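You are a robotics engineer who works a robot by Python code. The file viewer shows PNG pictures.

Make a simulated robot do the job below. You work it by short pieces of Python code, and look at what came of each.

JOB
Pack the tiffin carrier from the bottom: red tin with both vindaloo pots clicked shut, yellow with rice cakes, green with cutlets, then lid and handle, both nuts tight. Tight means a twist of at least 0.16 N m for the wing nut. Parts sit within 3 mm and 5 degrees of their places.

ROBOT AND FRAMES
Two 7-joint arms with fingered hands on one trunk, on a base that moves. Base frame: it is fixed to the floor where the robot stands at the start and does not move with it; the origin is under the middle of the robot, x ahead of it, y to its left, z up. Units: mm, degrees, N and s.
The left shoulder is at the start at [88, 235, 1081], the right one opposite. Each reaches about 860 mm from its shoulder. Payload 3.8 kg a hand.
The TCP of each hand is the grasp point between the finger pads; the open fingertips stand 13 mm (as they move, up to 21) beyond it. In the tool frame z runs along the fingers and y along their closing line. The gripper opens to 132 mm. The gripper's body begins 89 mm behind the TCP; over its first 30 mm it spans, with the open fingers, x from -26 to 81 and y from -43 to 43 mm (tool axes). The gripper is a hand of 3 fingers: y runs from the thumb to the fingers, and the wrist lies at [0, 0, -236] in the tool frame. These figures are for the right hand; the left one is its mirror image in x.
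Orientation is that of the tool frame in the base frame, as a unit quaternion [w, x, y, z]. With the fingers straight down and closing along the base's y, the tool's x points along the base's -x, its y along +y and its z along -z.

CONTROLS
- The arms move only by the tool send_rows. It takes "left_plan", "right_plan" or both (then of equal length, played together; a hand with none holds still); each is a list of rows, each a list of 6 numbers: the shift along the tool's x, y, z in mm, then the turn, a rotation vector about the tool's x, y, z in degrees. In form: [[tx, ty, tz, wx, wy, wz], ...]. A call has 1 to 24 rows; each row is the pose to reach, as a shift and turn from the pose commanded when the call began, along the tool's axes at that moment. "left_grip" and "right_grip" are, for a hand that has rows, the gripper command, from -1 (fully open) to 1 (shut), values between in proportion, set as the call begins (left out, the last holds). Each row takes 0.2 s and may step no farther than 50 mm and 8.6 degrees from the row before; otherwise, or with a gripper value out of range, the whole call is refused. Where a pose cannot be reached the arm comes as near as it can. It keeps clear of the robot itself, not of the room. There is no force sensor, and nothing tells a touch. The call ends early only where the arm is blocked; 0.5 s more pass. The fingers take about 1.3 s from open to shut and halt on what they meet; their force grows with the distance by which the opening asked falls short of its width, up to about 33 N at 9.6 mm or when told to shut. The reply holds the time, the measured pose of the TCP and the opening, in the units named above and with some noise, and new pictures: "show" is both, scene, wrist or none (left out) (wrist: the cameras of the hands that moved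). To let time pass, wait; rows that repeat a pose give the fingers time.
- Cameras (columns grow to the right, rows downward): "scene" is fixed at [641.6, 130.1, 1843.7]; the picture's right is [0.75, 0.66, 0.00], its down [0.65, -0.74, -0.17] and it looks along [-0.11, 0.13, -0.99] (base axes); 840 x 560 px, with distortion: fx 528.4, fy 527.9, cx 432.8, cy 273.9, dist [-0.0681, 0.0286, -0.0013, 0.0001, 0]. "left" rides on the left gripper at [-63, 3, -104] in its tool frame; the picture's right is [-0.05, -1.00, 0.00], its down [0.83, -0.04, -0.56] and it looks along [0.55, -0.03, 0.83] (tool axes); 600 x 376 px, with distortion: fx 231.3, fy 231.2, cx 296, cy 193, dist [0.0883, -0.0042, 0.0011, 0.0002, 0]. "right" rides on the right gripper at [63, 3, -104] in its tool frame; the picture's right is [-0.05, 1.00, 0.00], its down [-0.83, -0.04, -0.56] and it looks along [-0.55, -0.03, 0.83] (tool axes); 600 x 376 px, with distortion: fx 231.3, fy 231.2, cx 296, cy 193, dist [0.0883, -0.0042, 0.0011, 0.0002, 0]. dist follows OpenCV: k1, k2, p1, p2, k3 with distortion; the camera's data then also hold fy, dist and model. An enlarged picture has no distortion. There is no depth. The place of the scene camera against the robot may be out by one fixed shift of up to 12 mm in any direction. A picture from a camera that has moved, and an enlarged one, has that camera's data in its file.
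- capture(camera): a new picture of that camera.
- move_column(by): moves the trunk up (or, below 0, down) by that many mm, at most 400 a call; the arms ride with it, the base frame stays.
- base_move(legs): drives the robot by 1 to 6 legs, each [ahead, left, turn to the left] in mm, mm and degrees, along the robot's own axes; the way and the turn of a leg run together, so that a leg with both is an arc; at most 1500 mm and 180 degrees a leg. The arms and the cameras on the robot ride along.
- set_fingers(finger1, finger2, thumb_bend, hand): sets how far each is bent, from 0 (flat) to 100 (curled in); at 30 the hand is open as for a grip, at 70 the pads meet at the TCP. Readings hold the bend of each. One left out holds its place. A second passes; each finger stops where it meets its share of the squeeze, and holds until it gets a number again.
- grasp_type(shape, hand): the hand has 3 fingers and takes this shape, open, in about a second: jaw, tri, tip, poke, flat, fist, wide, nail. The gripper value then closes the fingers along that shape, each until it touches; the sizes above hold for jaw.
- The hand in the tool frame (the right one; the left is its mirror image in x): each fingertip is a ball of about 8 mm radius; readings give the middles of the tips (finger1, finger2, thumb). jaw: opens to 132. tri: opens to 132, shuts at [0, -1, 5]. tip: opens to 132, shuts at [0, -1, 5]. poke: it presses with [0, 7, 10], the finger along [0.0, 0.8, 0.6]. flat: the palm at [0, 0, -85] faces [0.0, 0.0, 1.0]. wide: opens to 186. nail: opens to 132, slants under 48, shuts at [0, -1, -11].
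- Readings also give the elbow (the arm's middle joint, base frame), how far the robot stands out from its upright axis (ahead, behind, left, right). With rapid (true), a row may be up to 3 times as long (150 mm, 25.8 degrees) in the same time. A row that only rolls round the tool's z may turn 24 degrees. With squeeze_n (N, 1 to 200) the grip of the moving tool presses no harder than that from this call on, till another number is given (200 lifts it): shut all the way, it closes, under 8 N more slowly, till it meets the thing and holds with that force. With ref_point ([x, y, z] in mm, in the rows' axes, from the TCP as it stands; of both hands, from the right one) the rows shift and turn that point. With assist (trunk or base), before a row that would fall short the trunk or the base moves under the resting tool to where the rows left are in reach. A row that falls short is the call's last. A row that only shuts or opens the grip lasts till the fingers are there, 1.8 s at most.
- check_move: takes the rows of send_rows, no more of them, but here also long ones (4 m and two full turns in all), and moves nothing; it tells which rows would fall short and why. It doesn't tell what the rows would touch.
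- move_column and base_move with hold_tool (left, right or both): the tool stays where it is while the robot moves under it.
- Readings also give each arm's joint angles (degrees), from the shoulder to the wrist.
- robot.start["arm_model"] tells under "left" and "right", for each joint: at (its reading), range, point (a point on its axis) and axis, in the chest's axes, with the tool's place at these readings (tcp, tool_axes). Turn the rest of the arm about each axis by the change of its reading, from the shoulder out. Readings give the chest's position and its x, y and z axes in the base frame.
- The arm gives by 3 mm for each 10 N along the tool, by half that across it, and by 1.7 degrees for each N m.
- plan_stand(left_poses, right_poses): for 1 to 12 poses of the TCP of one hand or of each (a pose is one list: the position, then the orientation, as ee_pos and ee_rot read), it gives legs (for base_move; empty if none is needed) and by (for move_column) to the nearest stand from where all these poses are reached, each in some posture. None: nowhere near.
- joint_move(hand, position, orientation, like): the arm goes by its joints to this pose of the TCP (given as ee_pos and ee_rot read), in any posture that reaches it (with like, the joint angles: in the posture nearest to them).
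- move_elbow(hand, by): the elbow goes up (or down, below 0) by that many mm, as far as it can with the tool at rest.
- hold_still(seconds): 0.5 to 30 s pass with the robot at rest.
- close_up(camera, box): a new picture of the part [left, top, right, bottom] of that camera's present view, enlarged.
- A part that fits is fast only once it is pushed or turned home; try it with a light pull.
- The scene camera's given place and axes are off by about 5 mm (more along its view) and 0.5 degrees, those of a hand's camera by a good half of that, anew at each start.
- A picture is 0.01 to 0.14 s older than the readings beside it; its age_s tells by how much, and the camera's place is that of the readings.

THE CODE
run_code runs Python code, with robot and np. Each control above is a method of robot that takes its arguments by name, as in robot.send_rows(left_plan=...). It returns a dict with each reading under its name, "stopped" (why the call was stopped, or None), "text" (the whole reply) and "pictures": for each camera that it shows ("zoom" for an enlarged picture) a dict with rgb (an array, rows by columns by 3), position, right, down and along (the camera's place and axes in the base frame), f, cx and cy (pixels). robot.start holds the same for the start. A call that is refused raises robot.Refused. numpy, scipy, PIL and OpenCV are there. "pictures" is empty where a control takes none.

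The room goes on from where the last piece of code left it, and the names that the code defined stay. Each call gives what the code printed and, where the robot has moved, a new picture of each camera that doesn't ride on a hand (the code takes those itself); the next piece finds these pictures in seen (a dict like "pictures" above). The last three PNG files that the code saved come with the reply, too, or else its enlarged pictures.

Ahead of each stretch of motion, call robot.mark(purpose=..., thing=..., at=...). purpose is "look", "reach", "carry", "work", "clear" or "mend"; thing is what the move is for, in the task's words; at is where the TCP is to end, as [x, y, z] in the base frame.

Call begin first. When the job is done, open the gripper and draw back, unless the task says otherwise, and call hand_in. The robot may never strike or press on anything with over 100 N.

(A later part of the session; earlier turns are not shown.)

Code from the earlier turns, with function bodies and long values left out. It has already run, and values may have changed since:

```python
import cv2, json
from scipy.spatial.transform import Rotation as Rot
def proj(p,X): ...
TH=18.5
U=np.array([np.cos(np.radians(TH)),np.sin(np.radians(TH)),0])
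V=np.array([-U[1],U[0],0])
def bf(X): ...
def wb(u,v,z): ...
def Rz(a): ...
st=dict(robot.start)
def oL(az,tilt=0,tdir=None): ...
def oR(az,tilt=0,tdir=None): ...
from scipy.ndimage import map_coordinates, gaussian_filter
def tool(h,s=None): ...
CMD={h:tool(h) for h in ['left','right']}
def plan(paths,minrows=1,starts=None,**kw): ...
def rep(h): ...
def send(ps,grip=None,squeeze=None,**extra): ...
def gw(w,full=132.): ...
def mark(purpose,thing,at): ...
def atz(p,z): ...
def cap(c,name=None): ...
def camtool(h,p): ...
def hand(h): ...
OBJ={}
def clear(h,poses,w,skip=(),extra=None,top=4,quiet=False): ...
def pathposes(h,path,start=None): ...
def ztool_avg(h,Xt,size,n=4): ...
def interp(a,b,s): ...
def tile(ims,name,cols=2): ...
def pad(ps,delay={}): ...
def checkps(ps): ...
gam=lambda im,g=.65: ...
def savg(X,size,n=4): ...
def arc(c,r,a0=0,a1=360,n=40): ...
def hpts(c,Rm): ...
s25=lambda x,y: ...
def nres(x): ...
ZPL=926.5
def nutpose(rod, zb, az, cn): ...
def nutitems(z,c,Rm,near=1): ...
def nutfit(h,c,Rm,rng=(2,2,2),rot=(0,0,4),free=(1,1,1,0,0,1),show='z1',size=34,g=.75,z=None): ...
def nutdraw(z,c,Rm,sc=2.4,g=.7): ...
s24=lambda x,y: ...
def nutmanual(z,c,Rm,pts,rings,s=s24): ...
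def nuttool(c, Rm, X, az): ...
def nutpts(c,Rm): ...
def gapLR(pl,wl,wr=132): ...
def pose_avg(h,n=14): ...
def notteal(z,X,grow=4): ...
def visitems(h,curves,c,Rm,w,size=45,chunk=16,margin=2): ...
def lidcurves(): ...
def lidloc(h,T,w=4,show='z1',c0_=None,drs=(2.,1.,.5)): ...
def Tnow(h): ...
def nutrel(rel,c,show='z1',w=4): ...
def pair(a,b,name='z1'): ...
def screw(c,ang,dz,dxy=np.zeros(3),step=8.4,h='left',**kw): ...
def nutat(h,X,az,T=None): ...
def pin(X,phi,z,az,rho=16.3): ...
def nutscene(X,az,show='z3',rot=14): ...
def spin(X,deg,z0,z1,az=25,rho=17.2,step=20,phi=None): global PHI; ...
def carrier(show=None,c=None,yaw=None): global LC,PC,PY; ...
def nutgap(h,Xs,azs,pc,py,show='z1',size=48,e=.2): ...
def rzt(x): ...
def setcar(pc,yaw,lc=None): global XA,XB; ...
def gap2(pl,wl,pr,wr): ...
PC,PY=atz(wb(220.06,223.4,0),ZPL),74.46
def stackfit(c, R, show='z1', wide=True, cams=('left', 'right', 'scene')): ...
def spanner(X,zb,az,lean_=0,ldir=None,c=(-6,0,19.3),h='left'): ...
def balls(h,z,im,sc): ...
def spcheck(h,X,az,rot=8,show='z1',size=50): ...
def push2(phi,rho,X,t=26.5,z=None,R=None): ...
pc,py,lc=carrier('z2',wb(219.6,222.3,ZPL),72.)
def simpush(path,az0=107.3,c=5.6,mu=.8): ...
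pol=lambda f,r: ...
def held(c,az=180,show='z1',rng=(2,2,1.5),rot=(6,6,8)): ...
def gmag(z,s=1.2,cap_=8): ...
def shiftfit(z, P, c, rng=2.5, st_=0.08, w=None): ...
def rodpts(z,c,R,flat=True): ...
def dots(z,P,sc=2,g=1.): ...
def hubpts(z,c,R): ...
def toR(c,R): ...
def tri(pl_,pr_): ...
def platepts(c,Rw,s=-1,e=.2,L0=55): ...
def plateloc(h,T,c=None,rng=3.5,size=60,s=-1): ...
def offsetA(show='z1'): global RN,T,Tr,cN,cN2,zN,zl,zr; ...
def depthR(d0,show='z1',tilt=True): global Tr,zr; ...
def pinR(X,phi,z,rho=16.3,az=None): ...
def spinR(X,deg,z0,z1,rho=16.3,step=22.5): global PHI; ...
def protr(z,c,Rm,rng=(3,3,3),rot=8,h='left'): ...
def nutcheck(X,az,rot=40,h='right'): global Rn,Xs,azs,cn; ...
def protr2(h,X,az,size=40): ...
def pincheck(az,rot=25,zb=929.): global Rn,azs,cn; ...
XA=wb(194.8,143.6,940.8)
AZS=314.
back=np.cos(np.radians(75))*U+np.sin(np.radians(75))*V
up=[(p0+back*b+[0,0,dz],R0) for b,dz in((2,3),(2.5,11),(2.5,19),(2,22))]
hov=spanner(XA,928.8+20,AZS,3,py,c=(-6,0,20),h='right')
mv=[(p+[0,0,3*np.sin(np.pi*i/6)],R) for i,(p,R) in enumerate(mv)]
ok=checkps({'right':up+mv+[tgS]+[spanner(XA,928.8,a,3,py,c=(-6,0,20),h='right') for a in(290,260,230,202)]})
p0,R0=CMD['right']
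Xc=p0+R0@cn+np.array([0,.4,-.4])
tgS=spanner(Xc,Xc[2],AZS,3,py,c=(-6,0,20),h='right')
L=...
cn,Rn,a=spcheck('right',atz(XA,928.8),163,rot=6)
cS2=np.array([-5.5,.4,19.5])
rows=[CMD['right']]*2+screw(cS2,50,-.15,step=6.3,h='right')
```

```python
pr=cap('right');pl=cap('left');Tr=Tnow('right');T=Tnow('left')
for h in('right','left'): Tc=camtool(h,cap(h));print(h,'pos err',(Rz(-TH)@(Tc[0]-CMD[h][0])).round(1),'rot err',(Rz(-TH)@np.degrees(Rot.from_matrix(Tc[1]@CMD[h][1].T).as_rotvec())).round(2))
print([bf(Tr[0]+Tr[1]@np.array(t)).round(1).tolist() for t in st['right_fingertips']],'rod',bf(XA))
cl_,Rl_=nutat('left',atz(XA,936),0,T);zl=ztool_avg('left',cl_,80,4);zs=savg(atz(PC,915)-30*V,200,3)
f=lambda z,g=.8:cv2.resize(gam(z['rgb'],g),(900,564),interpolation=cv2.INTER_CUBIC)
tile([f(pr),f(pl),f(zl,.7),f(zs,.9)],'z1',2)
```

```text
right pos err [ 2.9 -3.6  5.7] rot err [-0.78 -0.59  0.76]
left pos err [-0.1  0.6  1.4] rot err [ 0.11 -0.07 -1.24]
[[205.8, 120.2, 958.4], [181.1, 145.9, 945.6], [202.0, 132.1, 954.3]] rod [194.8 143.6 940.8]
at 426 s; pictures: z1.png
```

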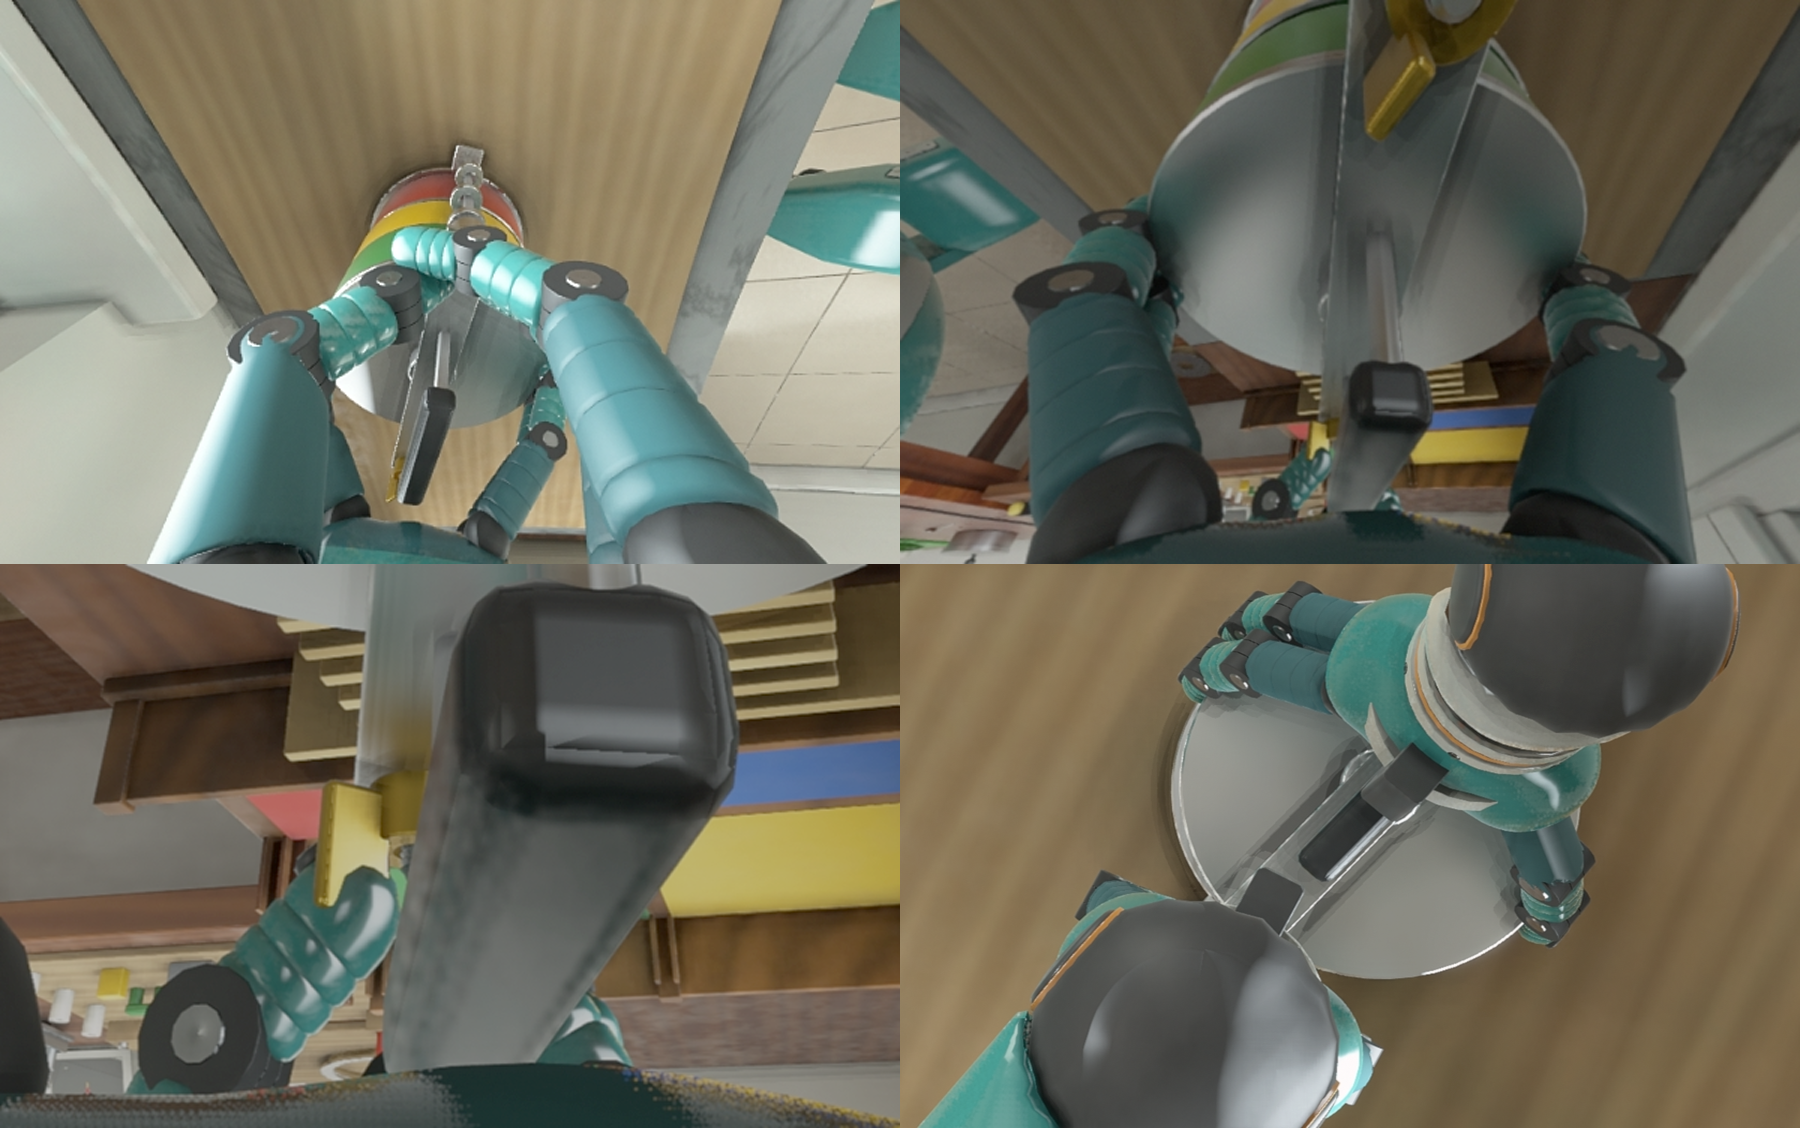

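```python
p0,R0=CMD['right'];b1=screw(cS2,-6,4.5,step=6,h='right')[-1];b2=screw(cS2,-12,6,step=12,h='right')[-1]
rows=[b1,b2]+[(b2[0]+[0,0,dz],b2[1]) for dz in(2,7,13,17)]
mark('clear','second wing nut: let go',rows[-1][0])
send({'right':rows},{'right':gw(26,186)},33);hand('right');hand('left');rep('left')
T=Tnow('right');cn,Rn=nutat('right',wb(192.5,143.8,928.7),135,T);z=ztool_avg('right',cn+Rn@[0,0,9],56,4);cn,Rn,im=nutfit('right',cn,Rn,rng=(5,5,.3),rot=(0,0,35),free=(1,1,0,0,0,1),show=None,z=z);tile([balls('right',z,im,1.5),cv2.resize(gam(cap('right')['rgb'],.85),None,fx=1.5,fy=1.5)],'z1',2)
Rw=T[1]@Rn;azs=(np.degrees(np.arctan2(Rw[1,0],Rw[0,0]))-TH)%180;Xs=T[0]+T[1]@cn;print('nut',bf(Xs),'az',azs)
```

```text
right at [195.8 137.5 971.8] err [ 0.54  0.55 -0.58] [0.21 0.13 0.  ] w 27.3 q [117.3, 58.9, -61.9, 105.0, 101.4, -100.2, -113.3]
right clock 427.5 w 27.3 bend [62.0, 62.0, 62.0] [[12.1, 21.0, 5.1], [-12.1, 22.4, 4.7], [0.7, -21.3, 4.5]]
left clock 427.5 w 126.9 bend [32.0, 33.0, 31.0] [[-12.1, 69.4, 4.9], [12.3, 69.4, 5.7], [-1.2, -73.8, 4.3]]
left at [219.2 220.9 901. ] err [-0.05 -0.66  0.  ] [ 0.06 -0.15 -0.9 ] w 126.9 q [114.5, 44.6, -68.8, 91.0, -77.9, 83.4, 55.5]
  nut in tool [-4.07  4.68 42.94] up [-0.028, -0.046, -0.999] x az 144.2 | board [191.86 142.01 929.39] az 131.8 up [0.0, 0.003, 1.0] score 2.73
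nut [191.48 142.55 928.84] az 131.73868638092034
at 427 s; pictures: scene, z1.png
```

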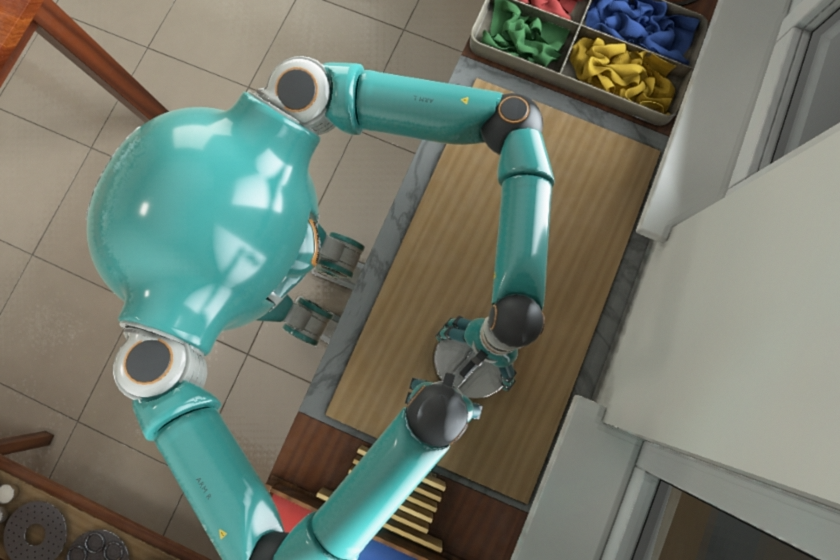

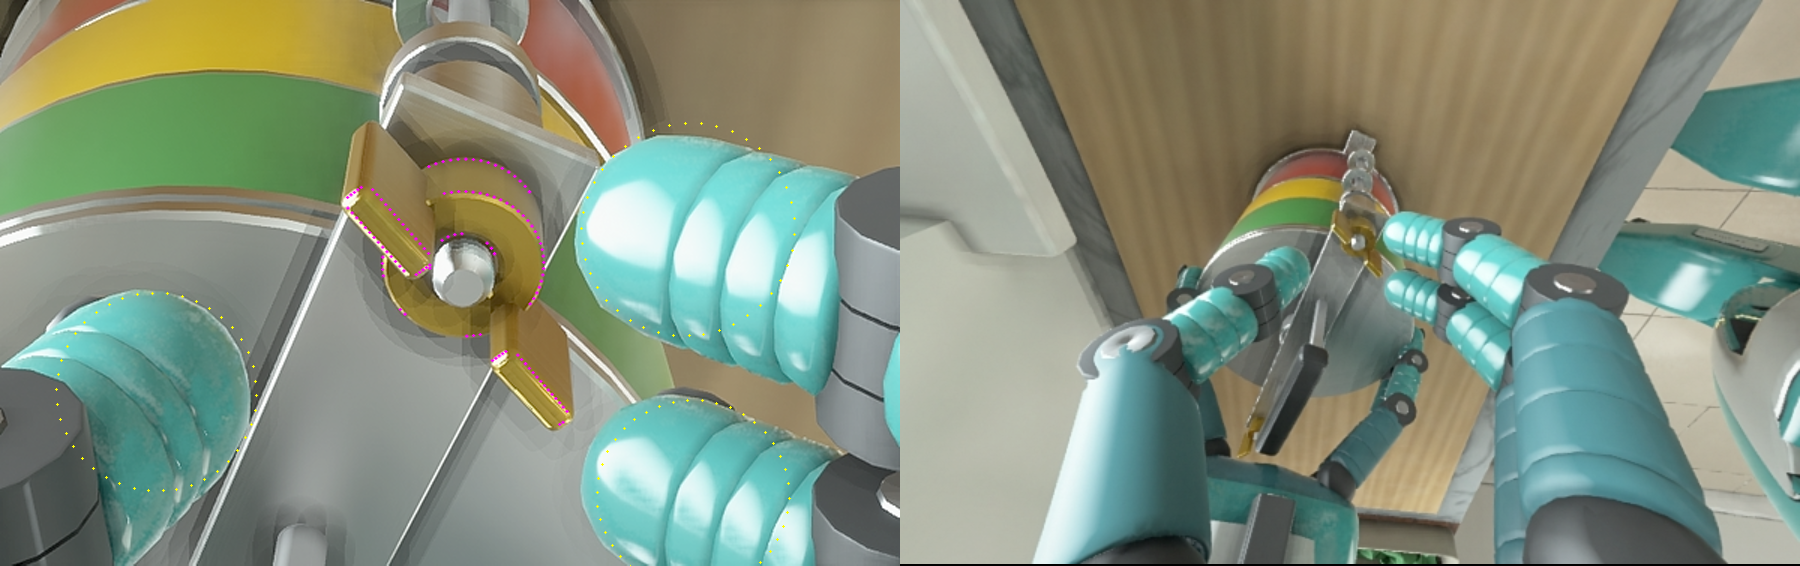

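```python
XA=atz(Xs,940.8);h_=protr2('right',atz(Xs,928.8),azs,36)
import shutil;shutil.copy('z1.png','z2.png')
py=70.5;setcar(atz(XA,ZPL)+82*Rz(TH+py)[:,0],py,lc);XA=atz(Xs,940.8)
p0,R0=CMD['right'];Xc=p0+R0@cn+np.array([0,0,-.3]);AZS=azs+180-22;tgS=spanner(Xc,Xc[2],AZS,2,py,c=(-6,-.3,19.0),h='right')
L=[(interp((p0,R0),tgS,s)[0]*[1,1,0]+[0,0,interp((p0,R0),tgS,sz)[0][2]],interp((p0,R0),tgS,s)[1]) for s,sz in((.45,.1),(.9,.3),(1,.55),(1,.8),(1,.95),(1,1))]
print([round(float(clear('right',[p],26,skip=('nut2','rodAt'),quiet=True)[0][1]),1) for p in L],min(gap2(CMD['left'],136,p,26) for p in L))
mark('mend','second wing nut: grip again to check its tightness',tgS[0])
send({'right':L});hand('right')
cn,Rn,a=spcheck('right',atz(XA,928.8),azs,rot=5);print('pose-cmd',Tnow('right')[0]-CMD['right'][0])
```

```text
shift [-0.09  0.06  0.03] 2.73 rod top above nut base 12.1 dx 0.15 2.44
[30.8, 26.6, 20.9, 15.3, 12.0, 10.9] 36
right at [194.2 137.6 948.2] err [0.16 1.64 0.28] [-0.2  -0.2  -0.09] w 27.3 q [114.5, 58.3, -62.6, 105.3, 100.4, -99.1, -127.1]
right clock 428.9 w 27.3 bend [62.0, 62.0, 62.0] [[12.1, 21.0, 5.1], [-12.1, 22.4, 4.7], [0.7, -21.3, 4.5]]
  nut in tool [-4.4  -0.44 19.14] up [-0.022, -0.022, -1.0] x az 156.6 | board [192.71 141.03 928.92] az 133.2 up [0.002, -0.005, 1.0] score 2.79
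  nut [193.16 142.41 929.37] az 133.1 | yaw error cam -0.053 reading -0.091
pose-cmd [-0.07  1.52  0.47]
at 429 s; pictures: scene, z2.png, z1.png
```

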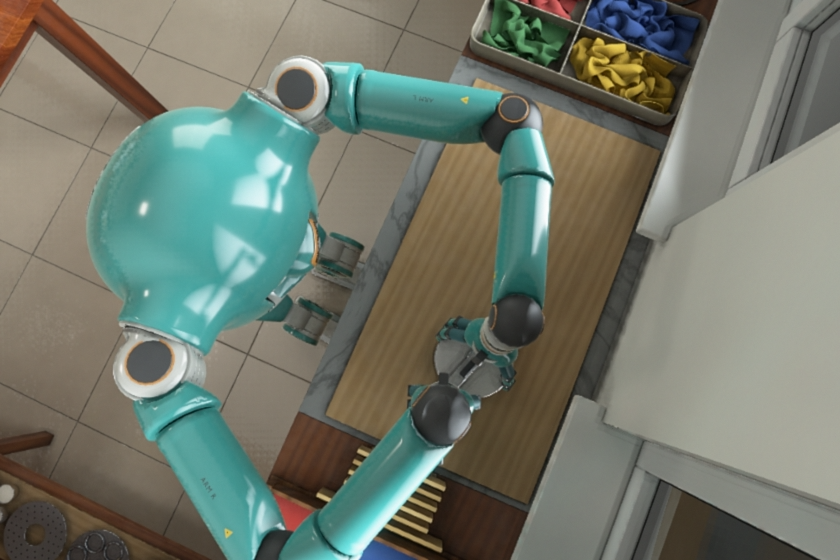

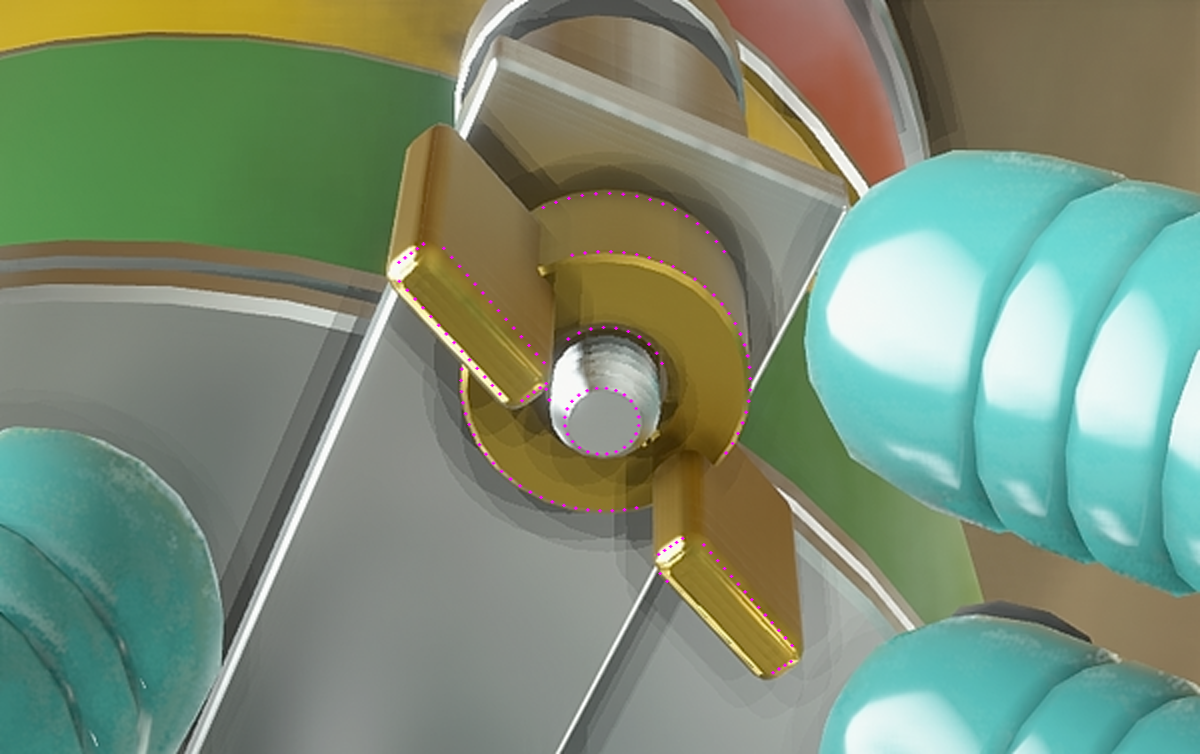

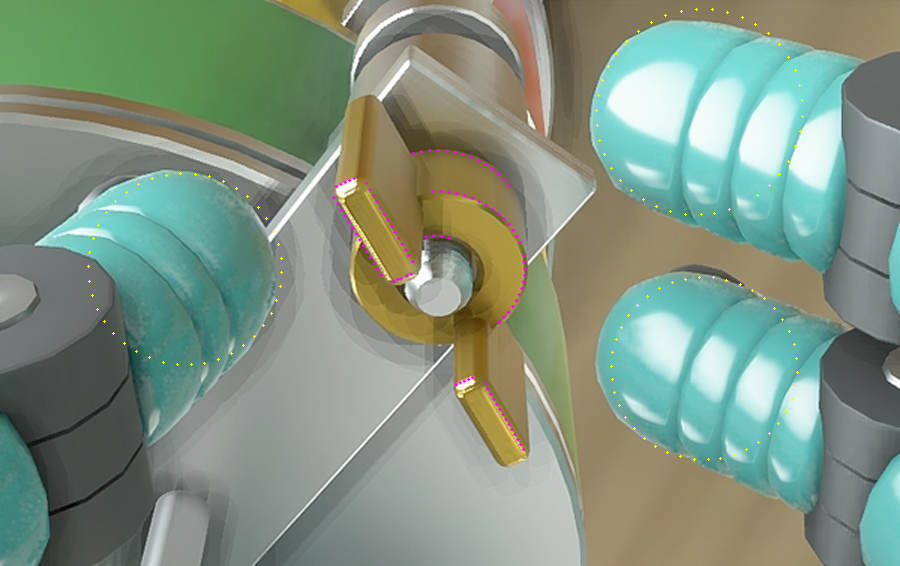

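```python
ZP={0:ztool_avg('right',np.array([-5,0,12.]),50,4)};p0,R0=CMD['right'];c3=np.array([-4.4,-.4,19.]);X_=p0+R0@c3
rows=[(X_-Rz(-a_)@R0@np.array([-5.7,-.4,19.2]),Rz(-a_)@R0) for a_ in(0,0,0,0,1,2,2)]
mark('work','second wing nut: tighten',rows[-1][0])
send({'right':rows},{'right':1},33);hand('right');rep('left')
for h in('right','left'): Tc=camtool(h,cap(h));print(h,'pos err',(Rz(-TH)@(Tc[0]-CMD[h][0])).round(1),'rot err',(Rz(-TH)@np.degrees(Rot.from_matrix(Tc[1]@CMD[h][1].T).as_rotvec())).round(2))
ZP[1]=ztool_avg('right',np.array([-5,0,12.]),50,4)
tile([cv2.resize(gam(ZP[k]['rgb'],.8),None,fx=1.5,fy=1.5,interpolation=cv2.INTER_CUBIC) for k in (0,1)],'z1',2)
```

```text
right at [193.5 137.  947.3] err [-0.95  1.98 -0.78] [ 0.1  -0.32  0.37] w 5.7 q [114.4, 58.4, -62.6, 105.5, 100.2, -98.9, -125.6]
right clock 430.8 w 5.7 bend [73.0, 68.0, 68.0] [[12.9, 0.7, 1.0], [-12.0, 11.8, 4.3], [0.3, -10.9, 3.6]]
left at [219.2 220.9 900.9] err [-0.05 -0.66 -0.1 ] [ 0.05 -0.14 -0.82] w 126.9 q [114.4, 44.6, -68.9, 91.0, -77.9, 83.3, 55.5]
right pos err [-0.7  2.9 -0.7] rot err [-0.16 -0.22  0.35]
left pos err [ 1.5 -0.2  3. ] rot err [-0.05 -0.06 -0.9 ]
at 431 s; pictures: scene, z1.png
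```

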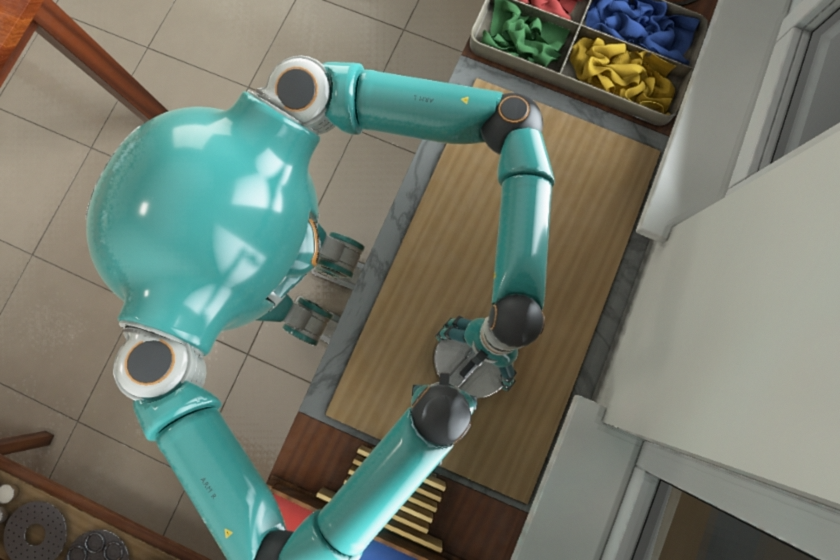

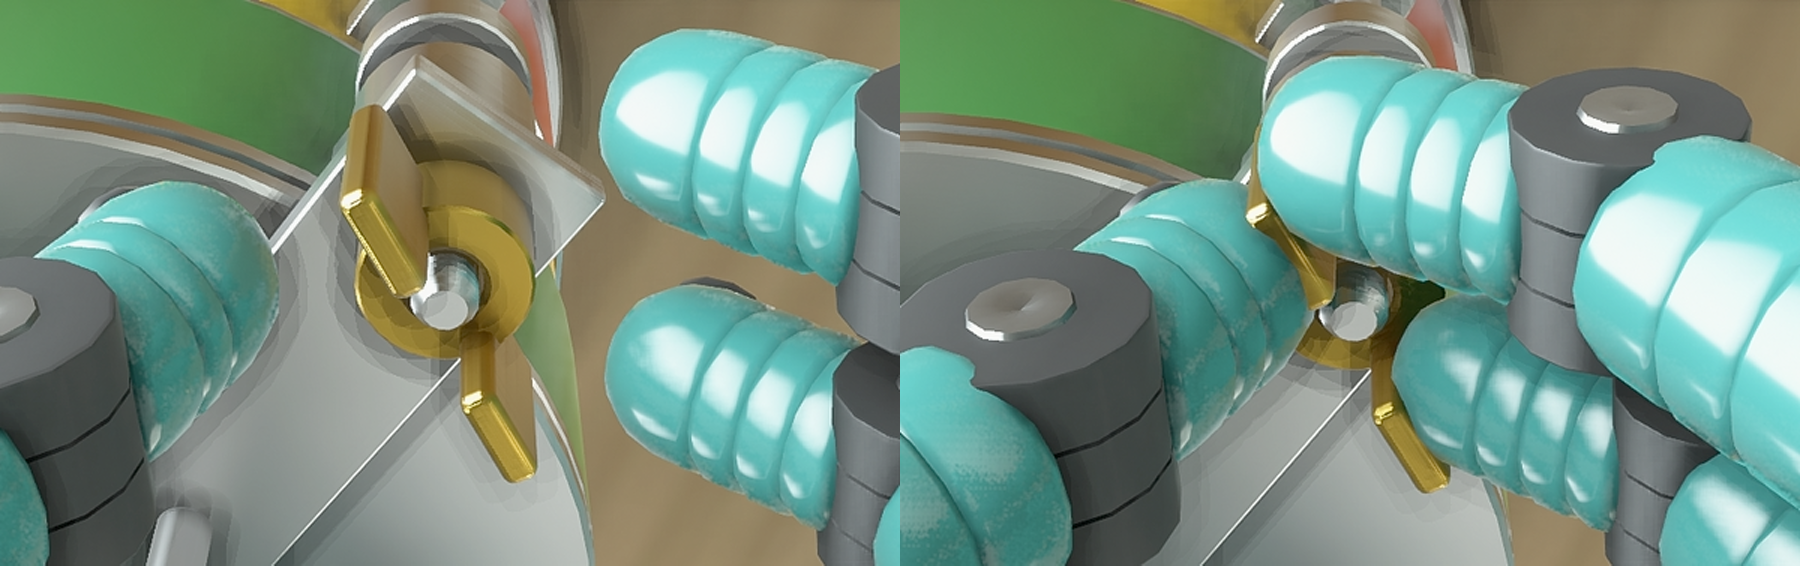

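```python
rows=screw((-5.7,-.4,19.2),3,0,step=1.5,h='right');send({'right':rows},{'right':1},33);hand('right')
yw=lambda h:(round(np.degrees(Rot.from_matrix(camtool(h,cap(h))[1]@CMD[h][1].T).as_rotvec())[2],3),round(np.degrees(Rot.from_matrix(tool(h)[1]@CMD[h][1].T).as_rotvec())[2],3))
y1=yw('right');ZP[2]=ztool_avg('right',np.array([-5,0,12.]),50,4)
mark('clear','second wing nut and carrier: let go',CMD['right'][0])
send({'right':[CMD['right']],'left':[CMD['left']]},{'right':gw(26,186),'left':gw(158,186)},33);hand('right');hand('left')
y0=yw('right');print('loaded',y1,'unloaded',y0,'torque',[round((a-b)/1.7,2) for a,b in zip(y1,y0)])
cn,Rn,a=spcheck('right',atz(XA,928.8),132,rot=6,show='z2');ZP[3]=ztool_avg('right',np.array([-5,0,12.]),50,4)
tile([cv2.resize(gam(ZP[k]['rgb'],.8),None,fx=1.5,fy=1.5,interpolation=cv2.INTER_CUBIC) for k in (2,3)],'z1',2)
```

```text
right at [193.4 137.  947.1] err [-0.76  2.03 -0.98] [-0.1   0.09  0.71] w 5.4 q [114.3, 58.5, -62.6, 105.5, 100.3, -98.7, -123.2]
right clock 431.5 w 5.4 bend [74.0, 68.0, 68.0] [[12.0, 0.0, 2.7], [-12.0, 11.8, 4.3], [-0.2, -9.6, 2.9]]
right at [193.3 136.  948.8] err [-0.56  1.13  0.72] [-0.05 -0.06  0.04] w 26.1 q [114.4, 58.7, -62.6, 105.6, 100.4, -98.8, -122.5]
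left at [221.7 222.2 900.8] err [ 1.85  1.34 -0.2 ] [-0.03  0.05 -0.03] w 159.4 q [114.3, 44.7, -69.0, 91.2, -78.2, 83.0, 56.5]
right clock 433.1 w 26.1 bend [63.0, 62.0, 62.0] [[12.4, 20.2, 4.7], [-12.2, 20.5, 5.2], [0.1, -21.9, 3.6]]
left clock 433.1 w 159.4 bend [18.0, 19.0, 10.0] [[-11.6, 86.8, -2.6], [11.3, 85.6, -2.3], [-0.5, -87.7, -4.3]]
loaded (np.float64(0.749), np.float64(0.712)) unloaded (np.float64(0.099), np.float64(0.042)) torque [np.float64(0.38), np.float64(0.39)]
  nut in tool [-5.52  0.22 17.43] up [-0.026, -0.022, -0.999] x az 151.9 | board [192.09 140.62 930.81] az 132.8 up [0.0, -0.001, 1.0] score 2.78
  nut [191.79 140.89 931.13] az 132.9 | yaw error cam 0.099 reading 0.042
at 433 s; pictures: scene, z2.png, z1.png
```

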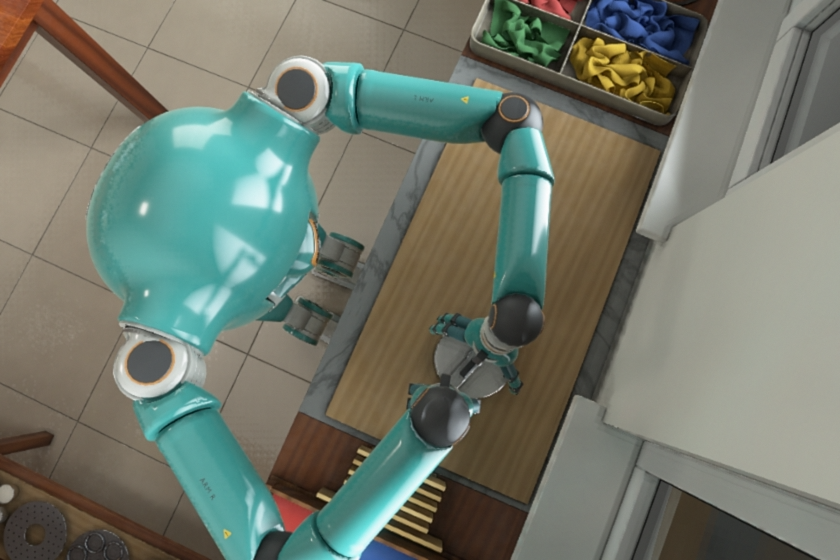

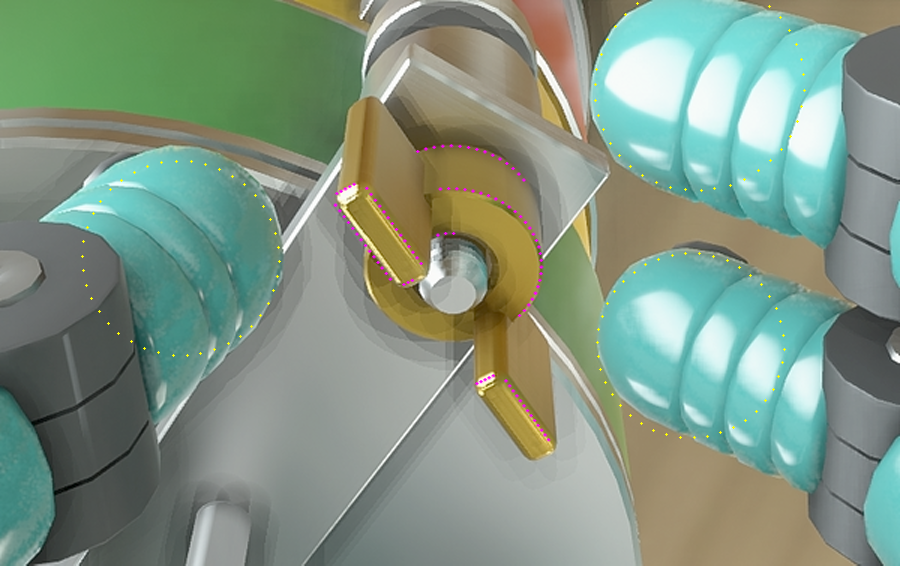

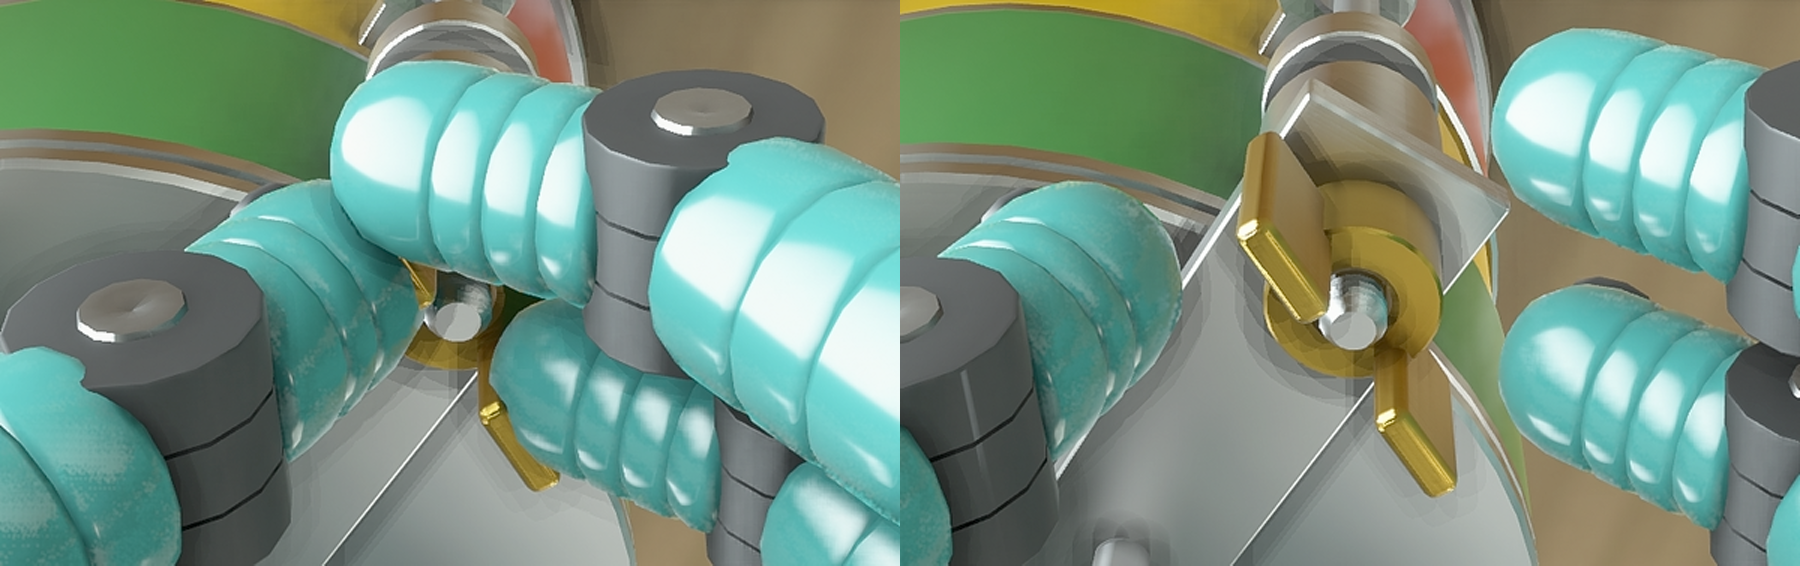

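```python
pl0,Rl0=CMD['left'];pr0,Rr0=CMD['right'];OBJ['nut2']=(atz(XA,940.8),16,929,947,None);OBJ['nut1']=(atz(XA,940.8)+164*Rz(TH+py)[:,0],16,929,947,None)
EL=(wb(185,480,1010),oL(50));ER=(wb(70,-20,1010),oR(292))
pathL=[(pl0-Rl0[:,2]*108,Rl0,35),(wb(205,370,1020),interp((pl0,Rl0),EL,.55)[1],80),EL]
pathR=[(pr0+[0,0,42],Rr0,25),ER]
ps=pad({'left':plan({'left':pathL},v0=3)['left'],'right':plan({'right':pathR},v0=4)['right']});N=len(ps['left'])
for nm,wf in(('fast',lambda i:min(186,26+30*(i+1))),('slow',lambda i:min(186,26+16*i))):
    print(nm,[(k,round(float(v))) for k,v in [clear('right',[p],wf(i),quiet=True,skip=('rodAt',))[0] for i,p in enumerate(ps['right'][:7])]],[gap2(a,186,b,wf(i)) for i,(a,b) in enumerate(list(zip(ps['left'],ps['right']))[:8])])
cL=min(clear('left',pathposes('left',pathL),w)[0][1] for w in(158,186));print([bf(p).round(0).tolist() for p,R in ps['right'][:4]]);ok=checkps(ps)
```

```text
fast [('nut2', 13), ('nut2', 34), ('bar0', 47), ('bar0', 58), ('bar0', 71), ('nut2', 71), ('nut2', 77)] [41, 46, 52, 68, 98, 138, 186, 236]
slow [('nut2', 0), ('nut2', 18), ('nut2', 31), ('nut2', 37), ('nut2', 40), ('nut2', 50), ('nut2', 67)] [41, 46, 52, 68, 98, 143, 192, 245]
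  clear left [('lid', 7.2), ('gr', 8.7), ('bar9', 9.7), ('bar10', 9.7)]
  clear left [('bar9', 9.7), ('bar10', 9.7), ('bar8', 9.8), ('bar7', 10.9)]
[[193.0, 135.0, 957.0], [193.0, 134.0, 974.0], [189.0, 129.0, 986.0], [181.0, 119.0, 992.0]]
14 rows; every row is in reach
at 433 s; pictures: scene
```

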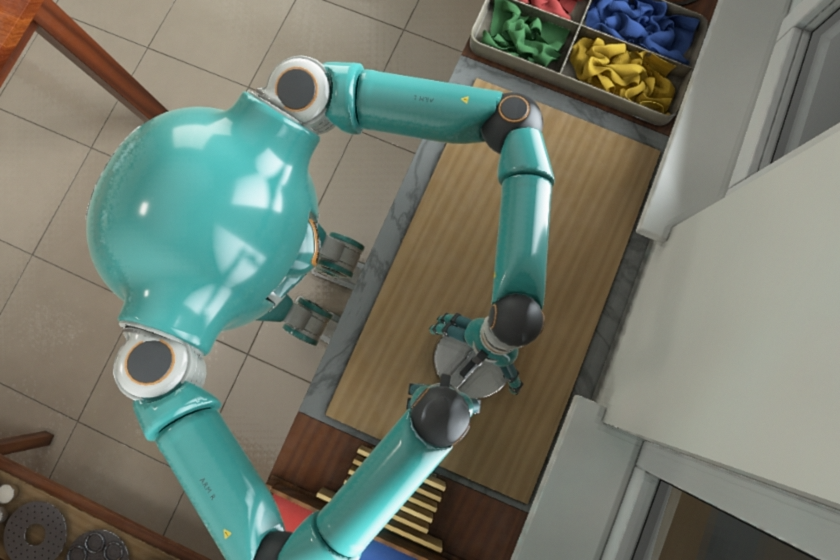

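```python
mark('clear','packed tiffin carrier: hands open and away',ER[0])
send(ps,{'left':-1,'right':-1},200);hand('left');hand('right')
pc,py,lc=carrier('z2',wb(218.5,219.5,ZPL),70.7)
XA2,aA=nutscene(pc-82*Rz(TH+py)[:,0]+[0,0,2.3],132,show=None,rot=8);XB2,aB=nutscene(pc+82*Rz(TH+py)[:,0]+[0,0,2.3],41,show=None,rot=8)
FC=(XA2+XB2)/2;dd=XB2-XA2;FY=np.degrees(np.arctan2(dd@V,dd@U));print('frame centre',bf(FC),'yaw',round(FY,2),'rod spacing',round(np.linalg.norm(dd),2),'handle off',(Rz(-TH)@(pc-FC))[:2].round(2),'lid off',(Rz(-TH)@(lc-FC))[:2].round(2))
f=lambda z,g=.8:cv2.resize(gam(z['rgb'],g),(900,564),interpolation=cv2.INTER_CUBIC);ims=[]
for h in('left','right'):
    T=Tnow(h);c_,R_=nutat(h,atz(FC,860),FY,T);ims+=[f(cap(h)),f(ztool_avg(h,c_,260,3))]
tile(ims,'z1',2)
```

```text
left at [ 182.8  478.1 1011.1] err [-1.51 -2.46  1.1 ] [-0.09 -0.06 -0.1 ] w 184.8 q [116.4, 80.0, -59.5, 109.2, -70.3, 105.5, 22.4]
right at [  71.4  -19.4 1011.5] err [1.1 1.  1.5] [ 0.06 -0.15 -0.19] w 185.3 q [110.9, 94.2, -49.8, 128.1, 119.2, -103.6, -137.4]
left clock 436.4 w 184.8 bend [3.0, 2.0, 0.0] [[-11.5, 100.8, -12.4], [12.2, 101.6, -13.3], [0.8, -101.4, -16.7]]
right clock 436.4 w 185.3 bend [3.0, 2.0, 0.0] [[11.8, 101.9, -11.6], [-12.1, 101.9, -14.0], [-0.5, -101.9, -16.1]]
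  plate [220.53 218.13] yaw 70.09 lid [220.69 218.55] 152 holes [248.46 295.23] [192.61 141.03]
  scene nut [191.96 142.06 928.8 ] az 133.2
  scene nut [249.98 295.89 928.8 ] az 40.0
frame centre [220.97 218.97 928.8 ] yaw 69.33 rod spacing 164.41 handle off [-0.43 -0.84] lid off [-0.28 -0.42]
at 436 s; pictures: scene, z2.png, z1.png
```

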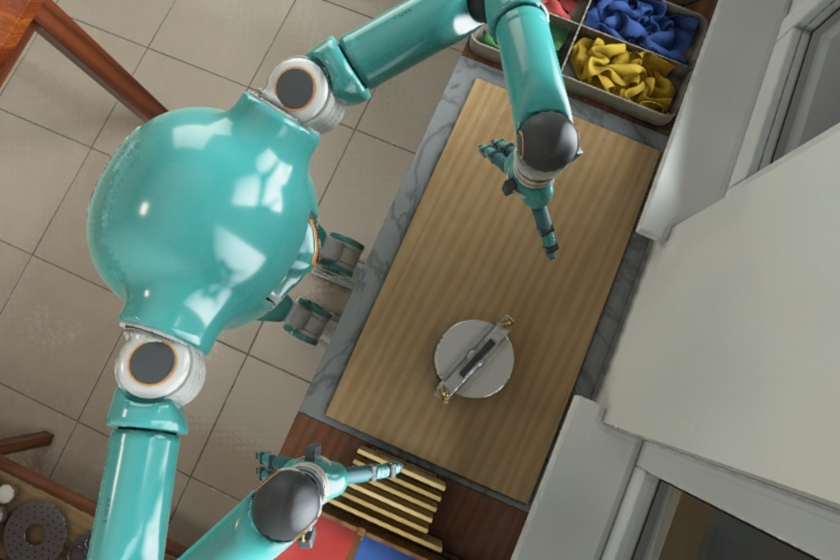

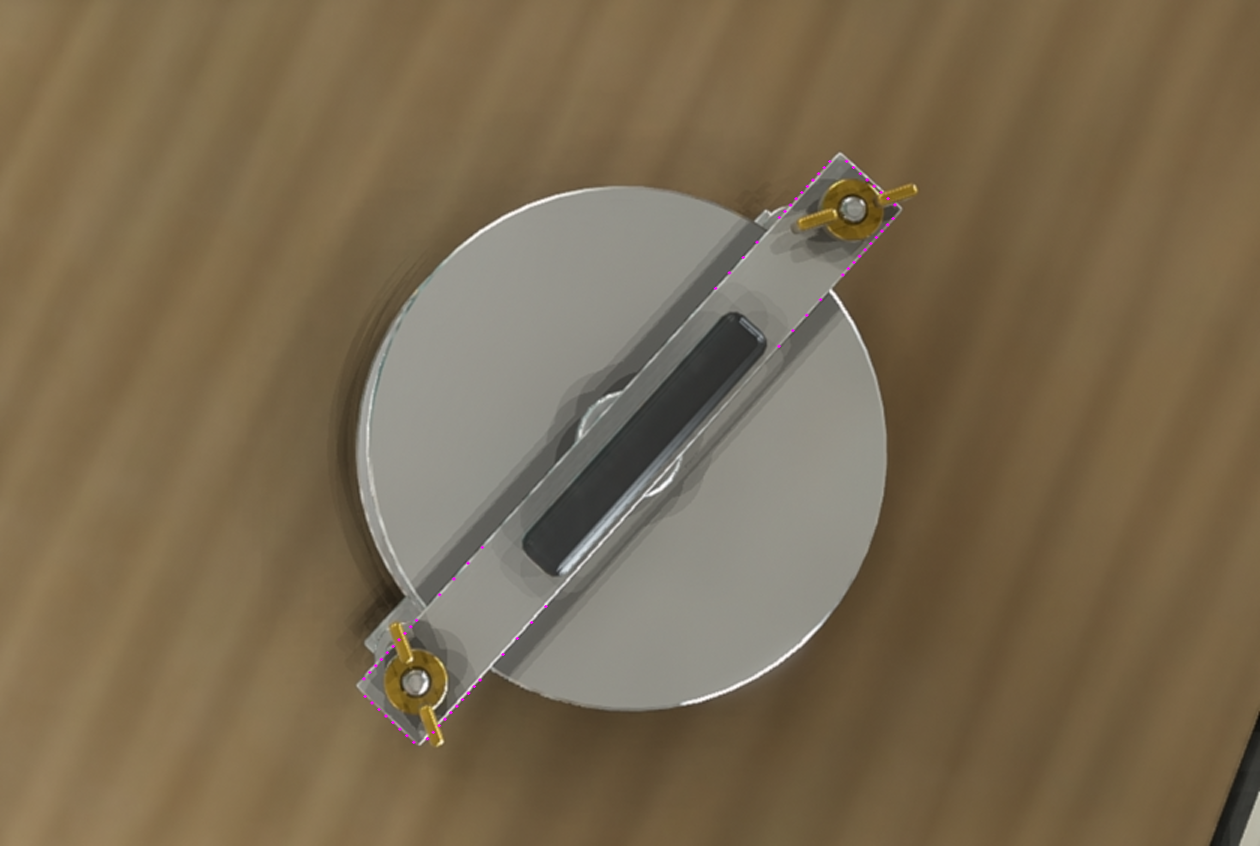

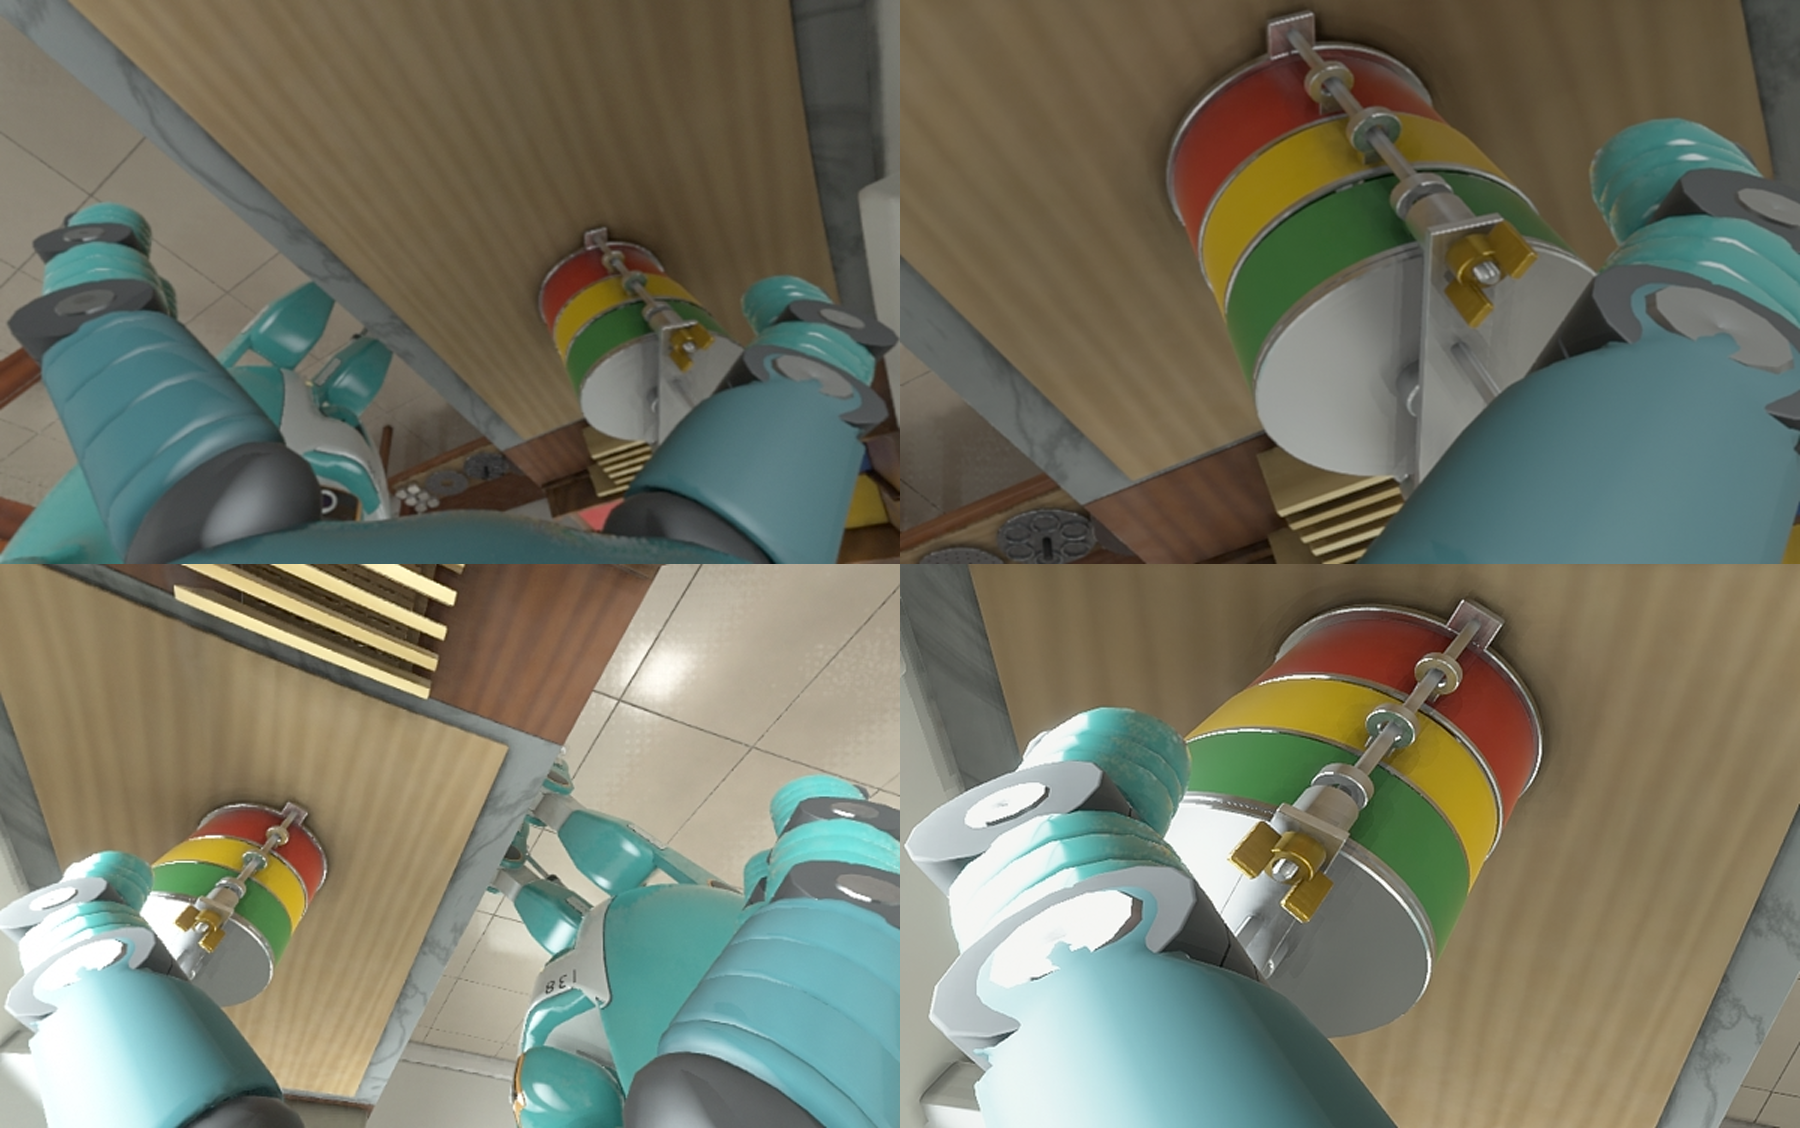

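```python
ims=[];obs={}
for h,Xr_ in(('left',XB2),('right',XA2)):
    T=Tnow(h);c_,R_=nutat(h,atz(FC,0),FY,T);s=1 if h=='left' else -1;z=ztool_avg(h,c_+R_@[s*40,0,850],190,6);o_=R_.T@(np.array(z['position'])-c_);a=np.degrees(np.arctan2(o_[1],o_[0]));w=np.degrees(np.arccos(68/np.hypot(o_[0],o_[1])))*.93
    rgb=gaussian_filter(z['rgb'].astype(float),(1,1,0));teal=gaussian_filter(((rgb[...,2]>rgb[...,0]*1.15)&(rgb[...,1]>rgb[...,0]*1.15))*1.,3)>.1
    # camera's own error: from the nut, whose place the scene camera gives
    cn_,Rn_=nutat(h,Xr_,aB if h=='left' else aA,T);zn=ztool_avg(h,cn_+Rn_@[0,0,6],60,5);P=cn_+np.vstack([q[1] for q in nutitems(zn,cn_,Rn_)])@Rn_.T;sh,sc_=shiftfit(zn,P,cn_,3.5,.08);print(h,'camera shift',(Rz(-TH)@T[1]@sh).round(2),round(sc_,2))
    obs[h]=(z,c_+sh,R_,a,w,teal)
def rimfit(zz,r=68.):
    best=(-1,);g=np.arange(-4,4.01,.1);S=np.zeros((len(g),len(g),13));dzs=np.linspace(-1.5,1.5,13);PP={}
    for h,(z,c_,R_,a,w,teal) in obs.items():
        P=arc((0,0,zz),r,a-w,a+w,120)[0];P=P[abs(P[:,1])>22];X=c_+P@R_.T;uv=proj(z,X);H_,W_=teal.shape;k=(uv[:,0]>6)&(uv[:,0]<W_-7)&(uv[:,1]>6)&(uv[:,1]<H_-7);k[k]&=~teal[uv[k,1].astype(int),uv[k,0].astype(int)];X=X[k];uv=uv[k];PP[h]=X
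        rgb=gaussian_filter(z['rgb'].astype(float),(.8,.8,0));sat=(rgb.max(2)-rgb.min(2))/(rgb.max(2)+1);G=gaussian_filter(sat,3)-sat   # the steel rim is a colourless line between painted walls
        J=[proj(z,X+R_[:,i])-uv for i in range(3)]
        for k_,dz in enumerate(dzs):
            q=uv[None,None]+g[:,None,None,None]*J[0]+g[None,:,None,None]*J[1]+dz*J[2];S[:,:,k_]+=map_coordinates(G,[q[...,1],q[...,0]],order=1).sum(-1)
    i,j,k_=np.unravel_index(S.argmax(),S.shape);return np.array([g[i],g[j],dzs[k_]]),PP
out={};allP={'left':[],'right':[]}
for nm,zz in(('red',821.),('yellow',863.5),('green',906.)):
    d_,PP=rimfit(zz,67.3);print(nm,'rim: along, across, height error',d_.round(2))
    for h in PP: allP[h].append(PP[h][::3]+obs[h][2]@d_)
tile([dots(obs[h][0],np.vstack(allP[h]),1.5,.8) for h in obs],'z1',2)
```

```text
left camera shift [-0.26  0.26 -0.36] 2.66
right camera shift [0.13 0.33 0.46] 2.71
red rim: along, across, height error [0.3  0.5  0.75]
yellow rim: along, across, height error [ 0.5 -0.7  0.5]
green rim: along, across, height error [-0.5  0.   0.5]
at 436 s; pictures: z1.png
```

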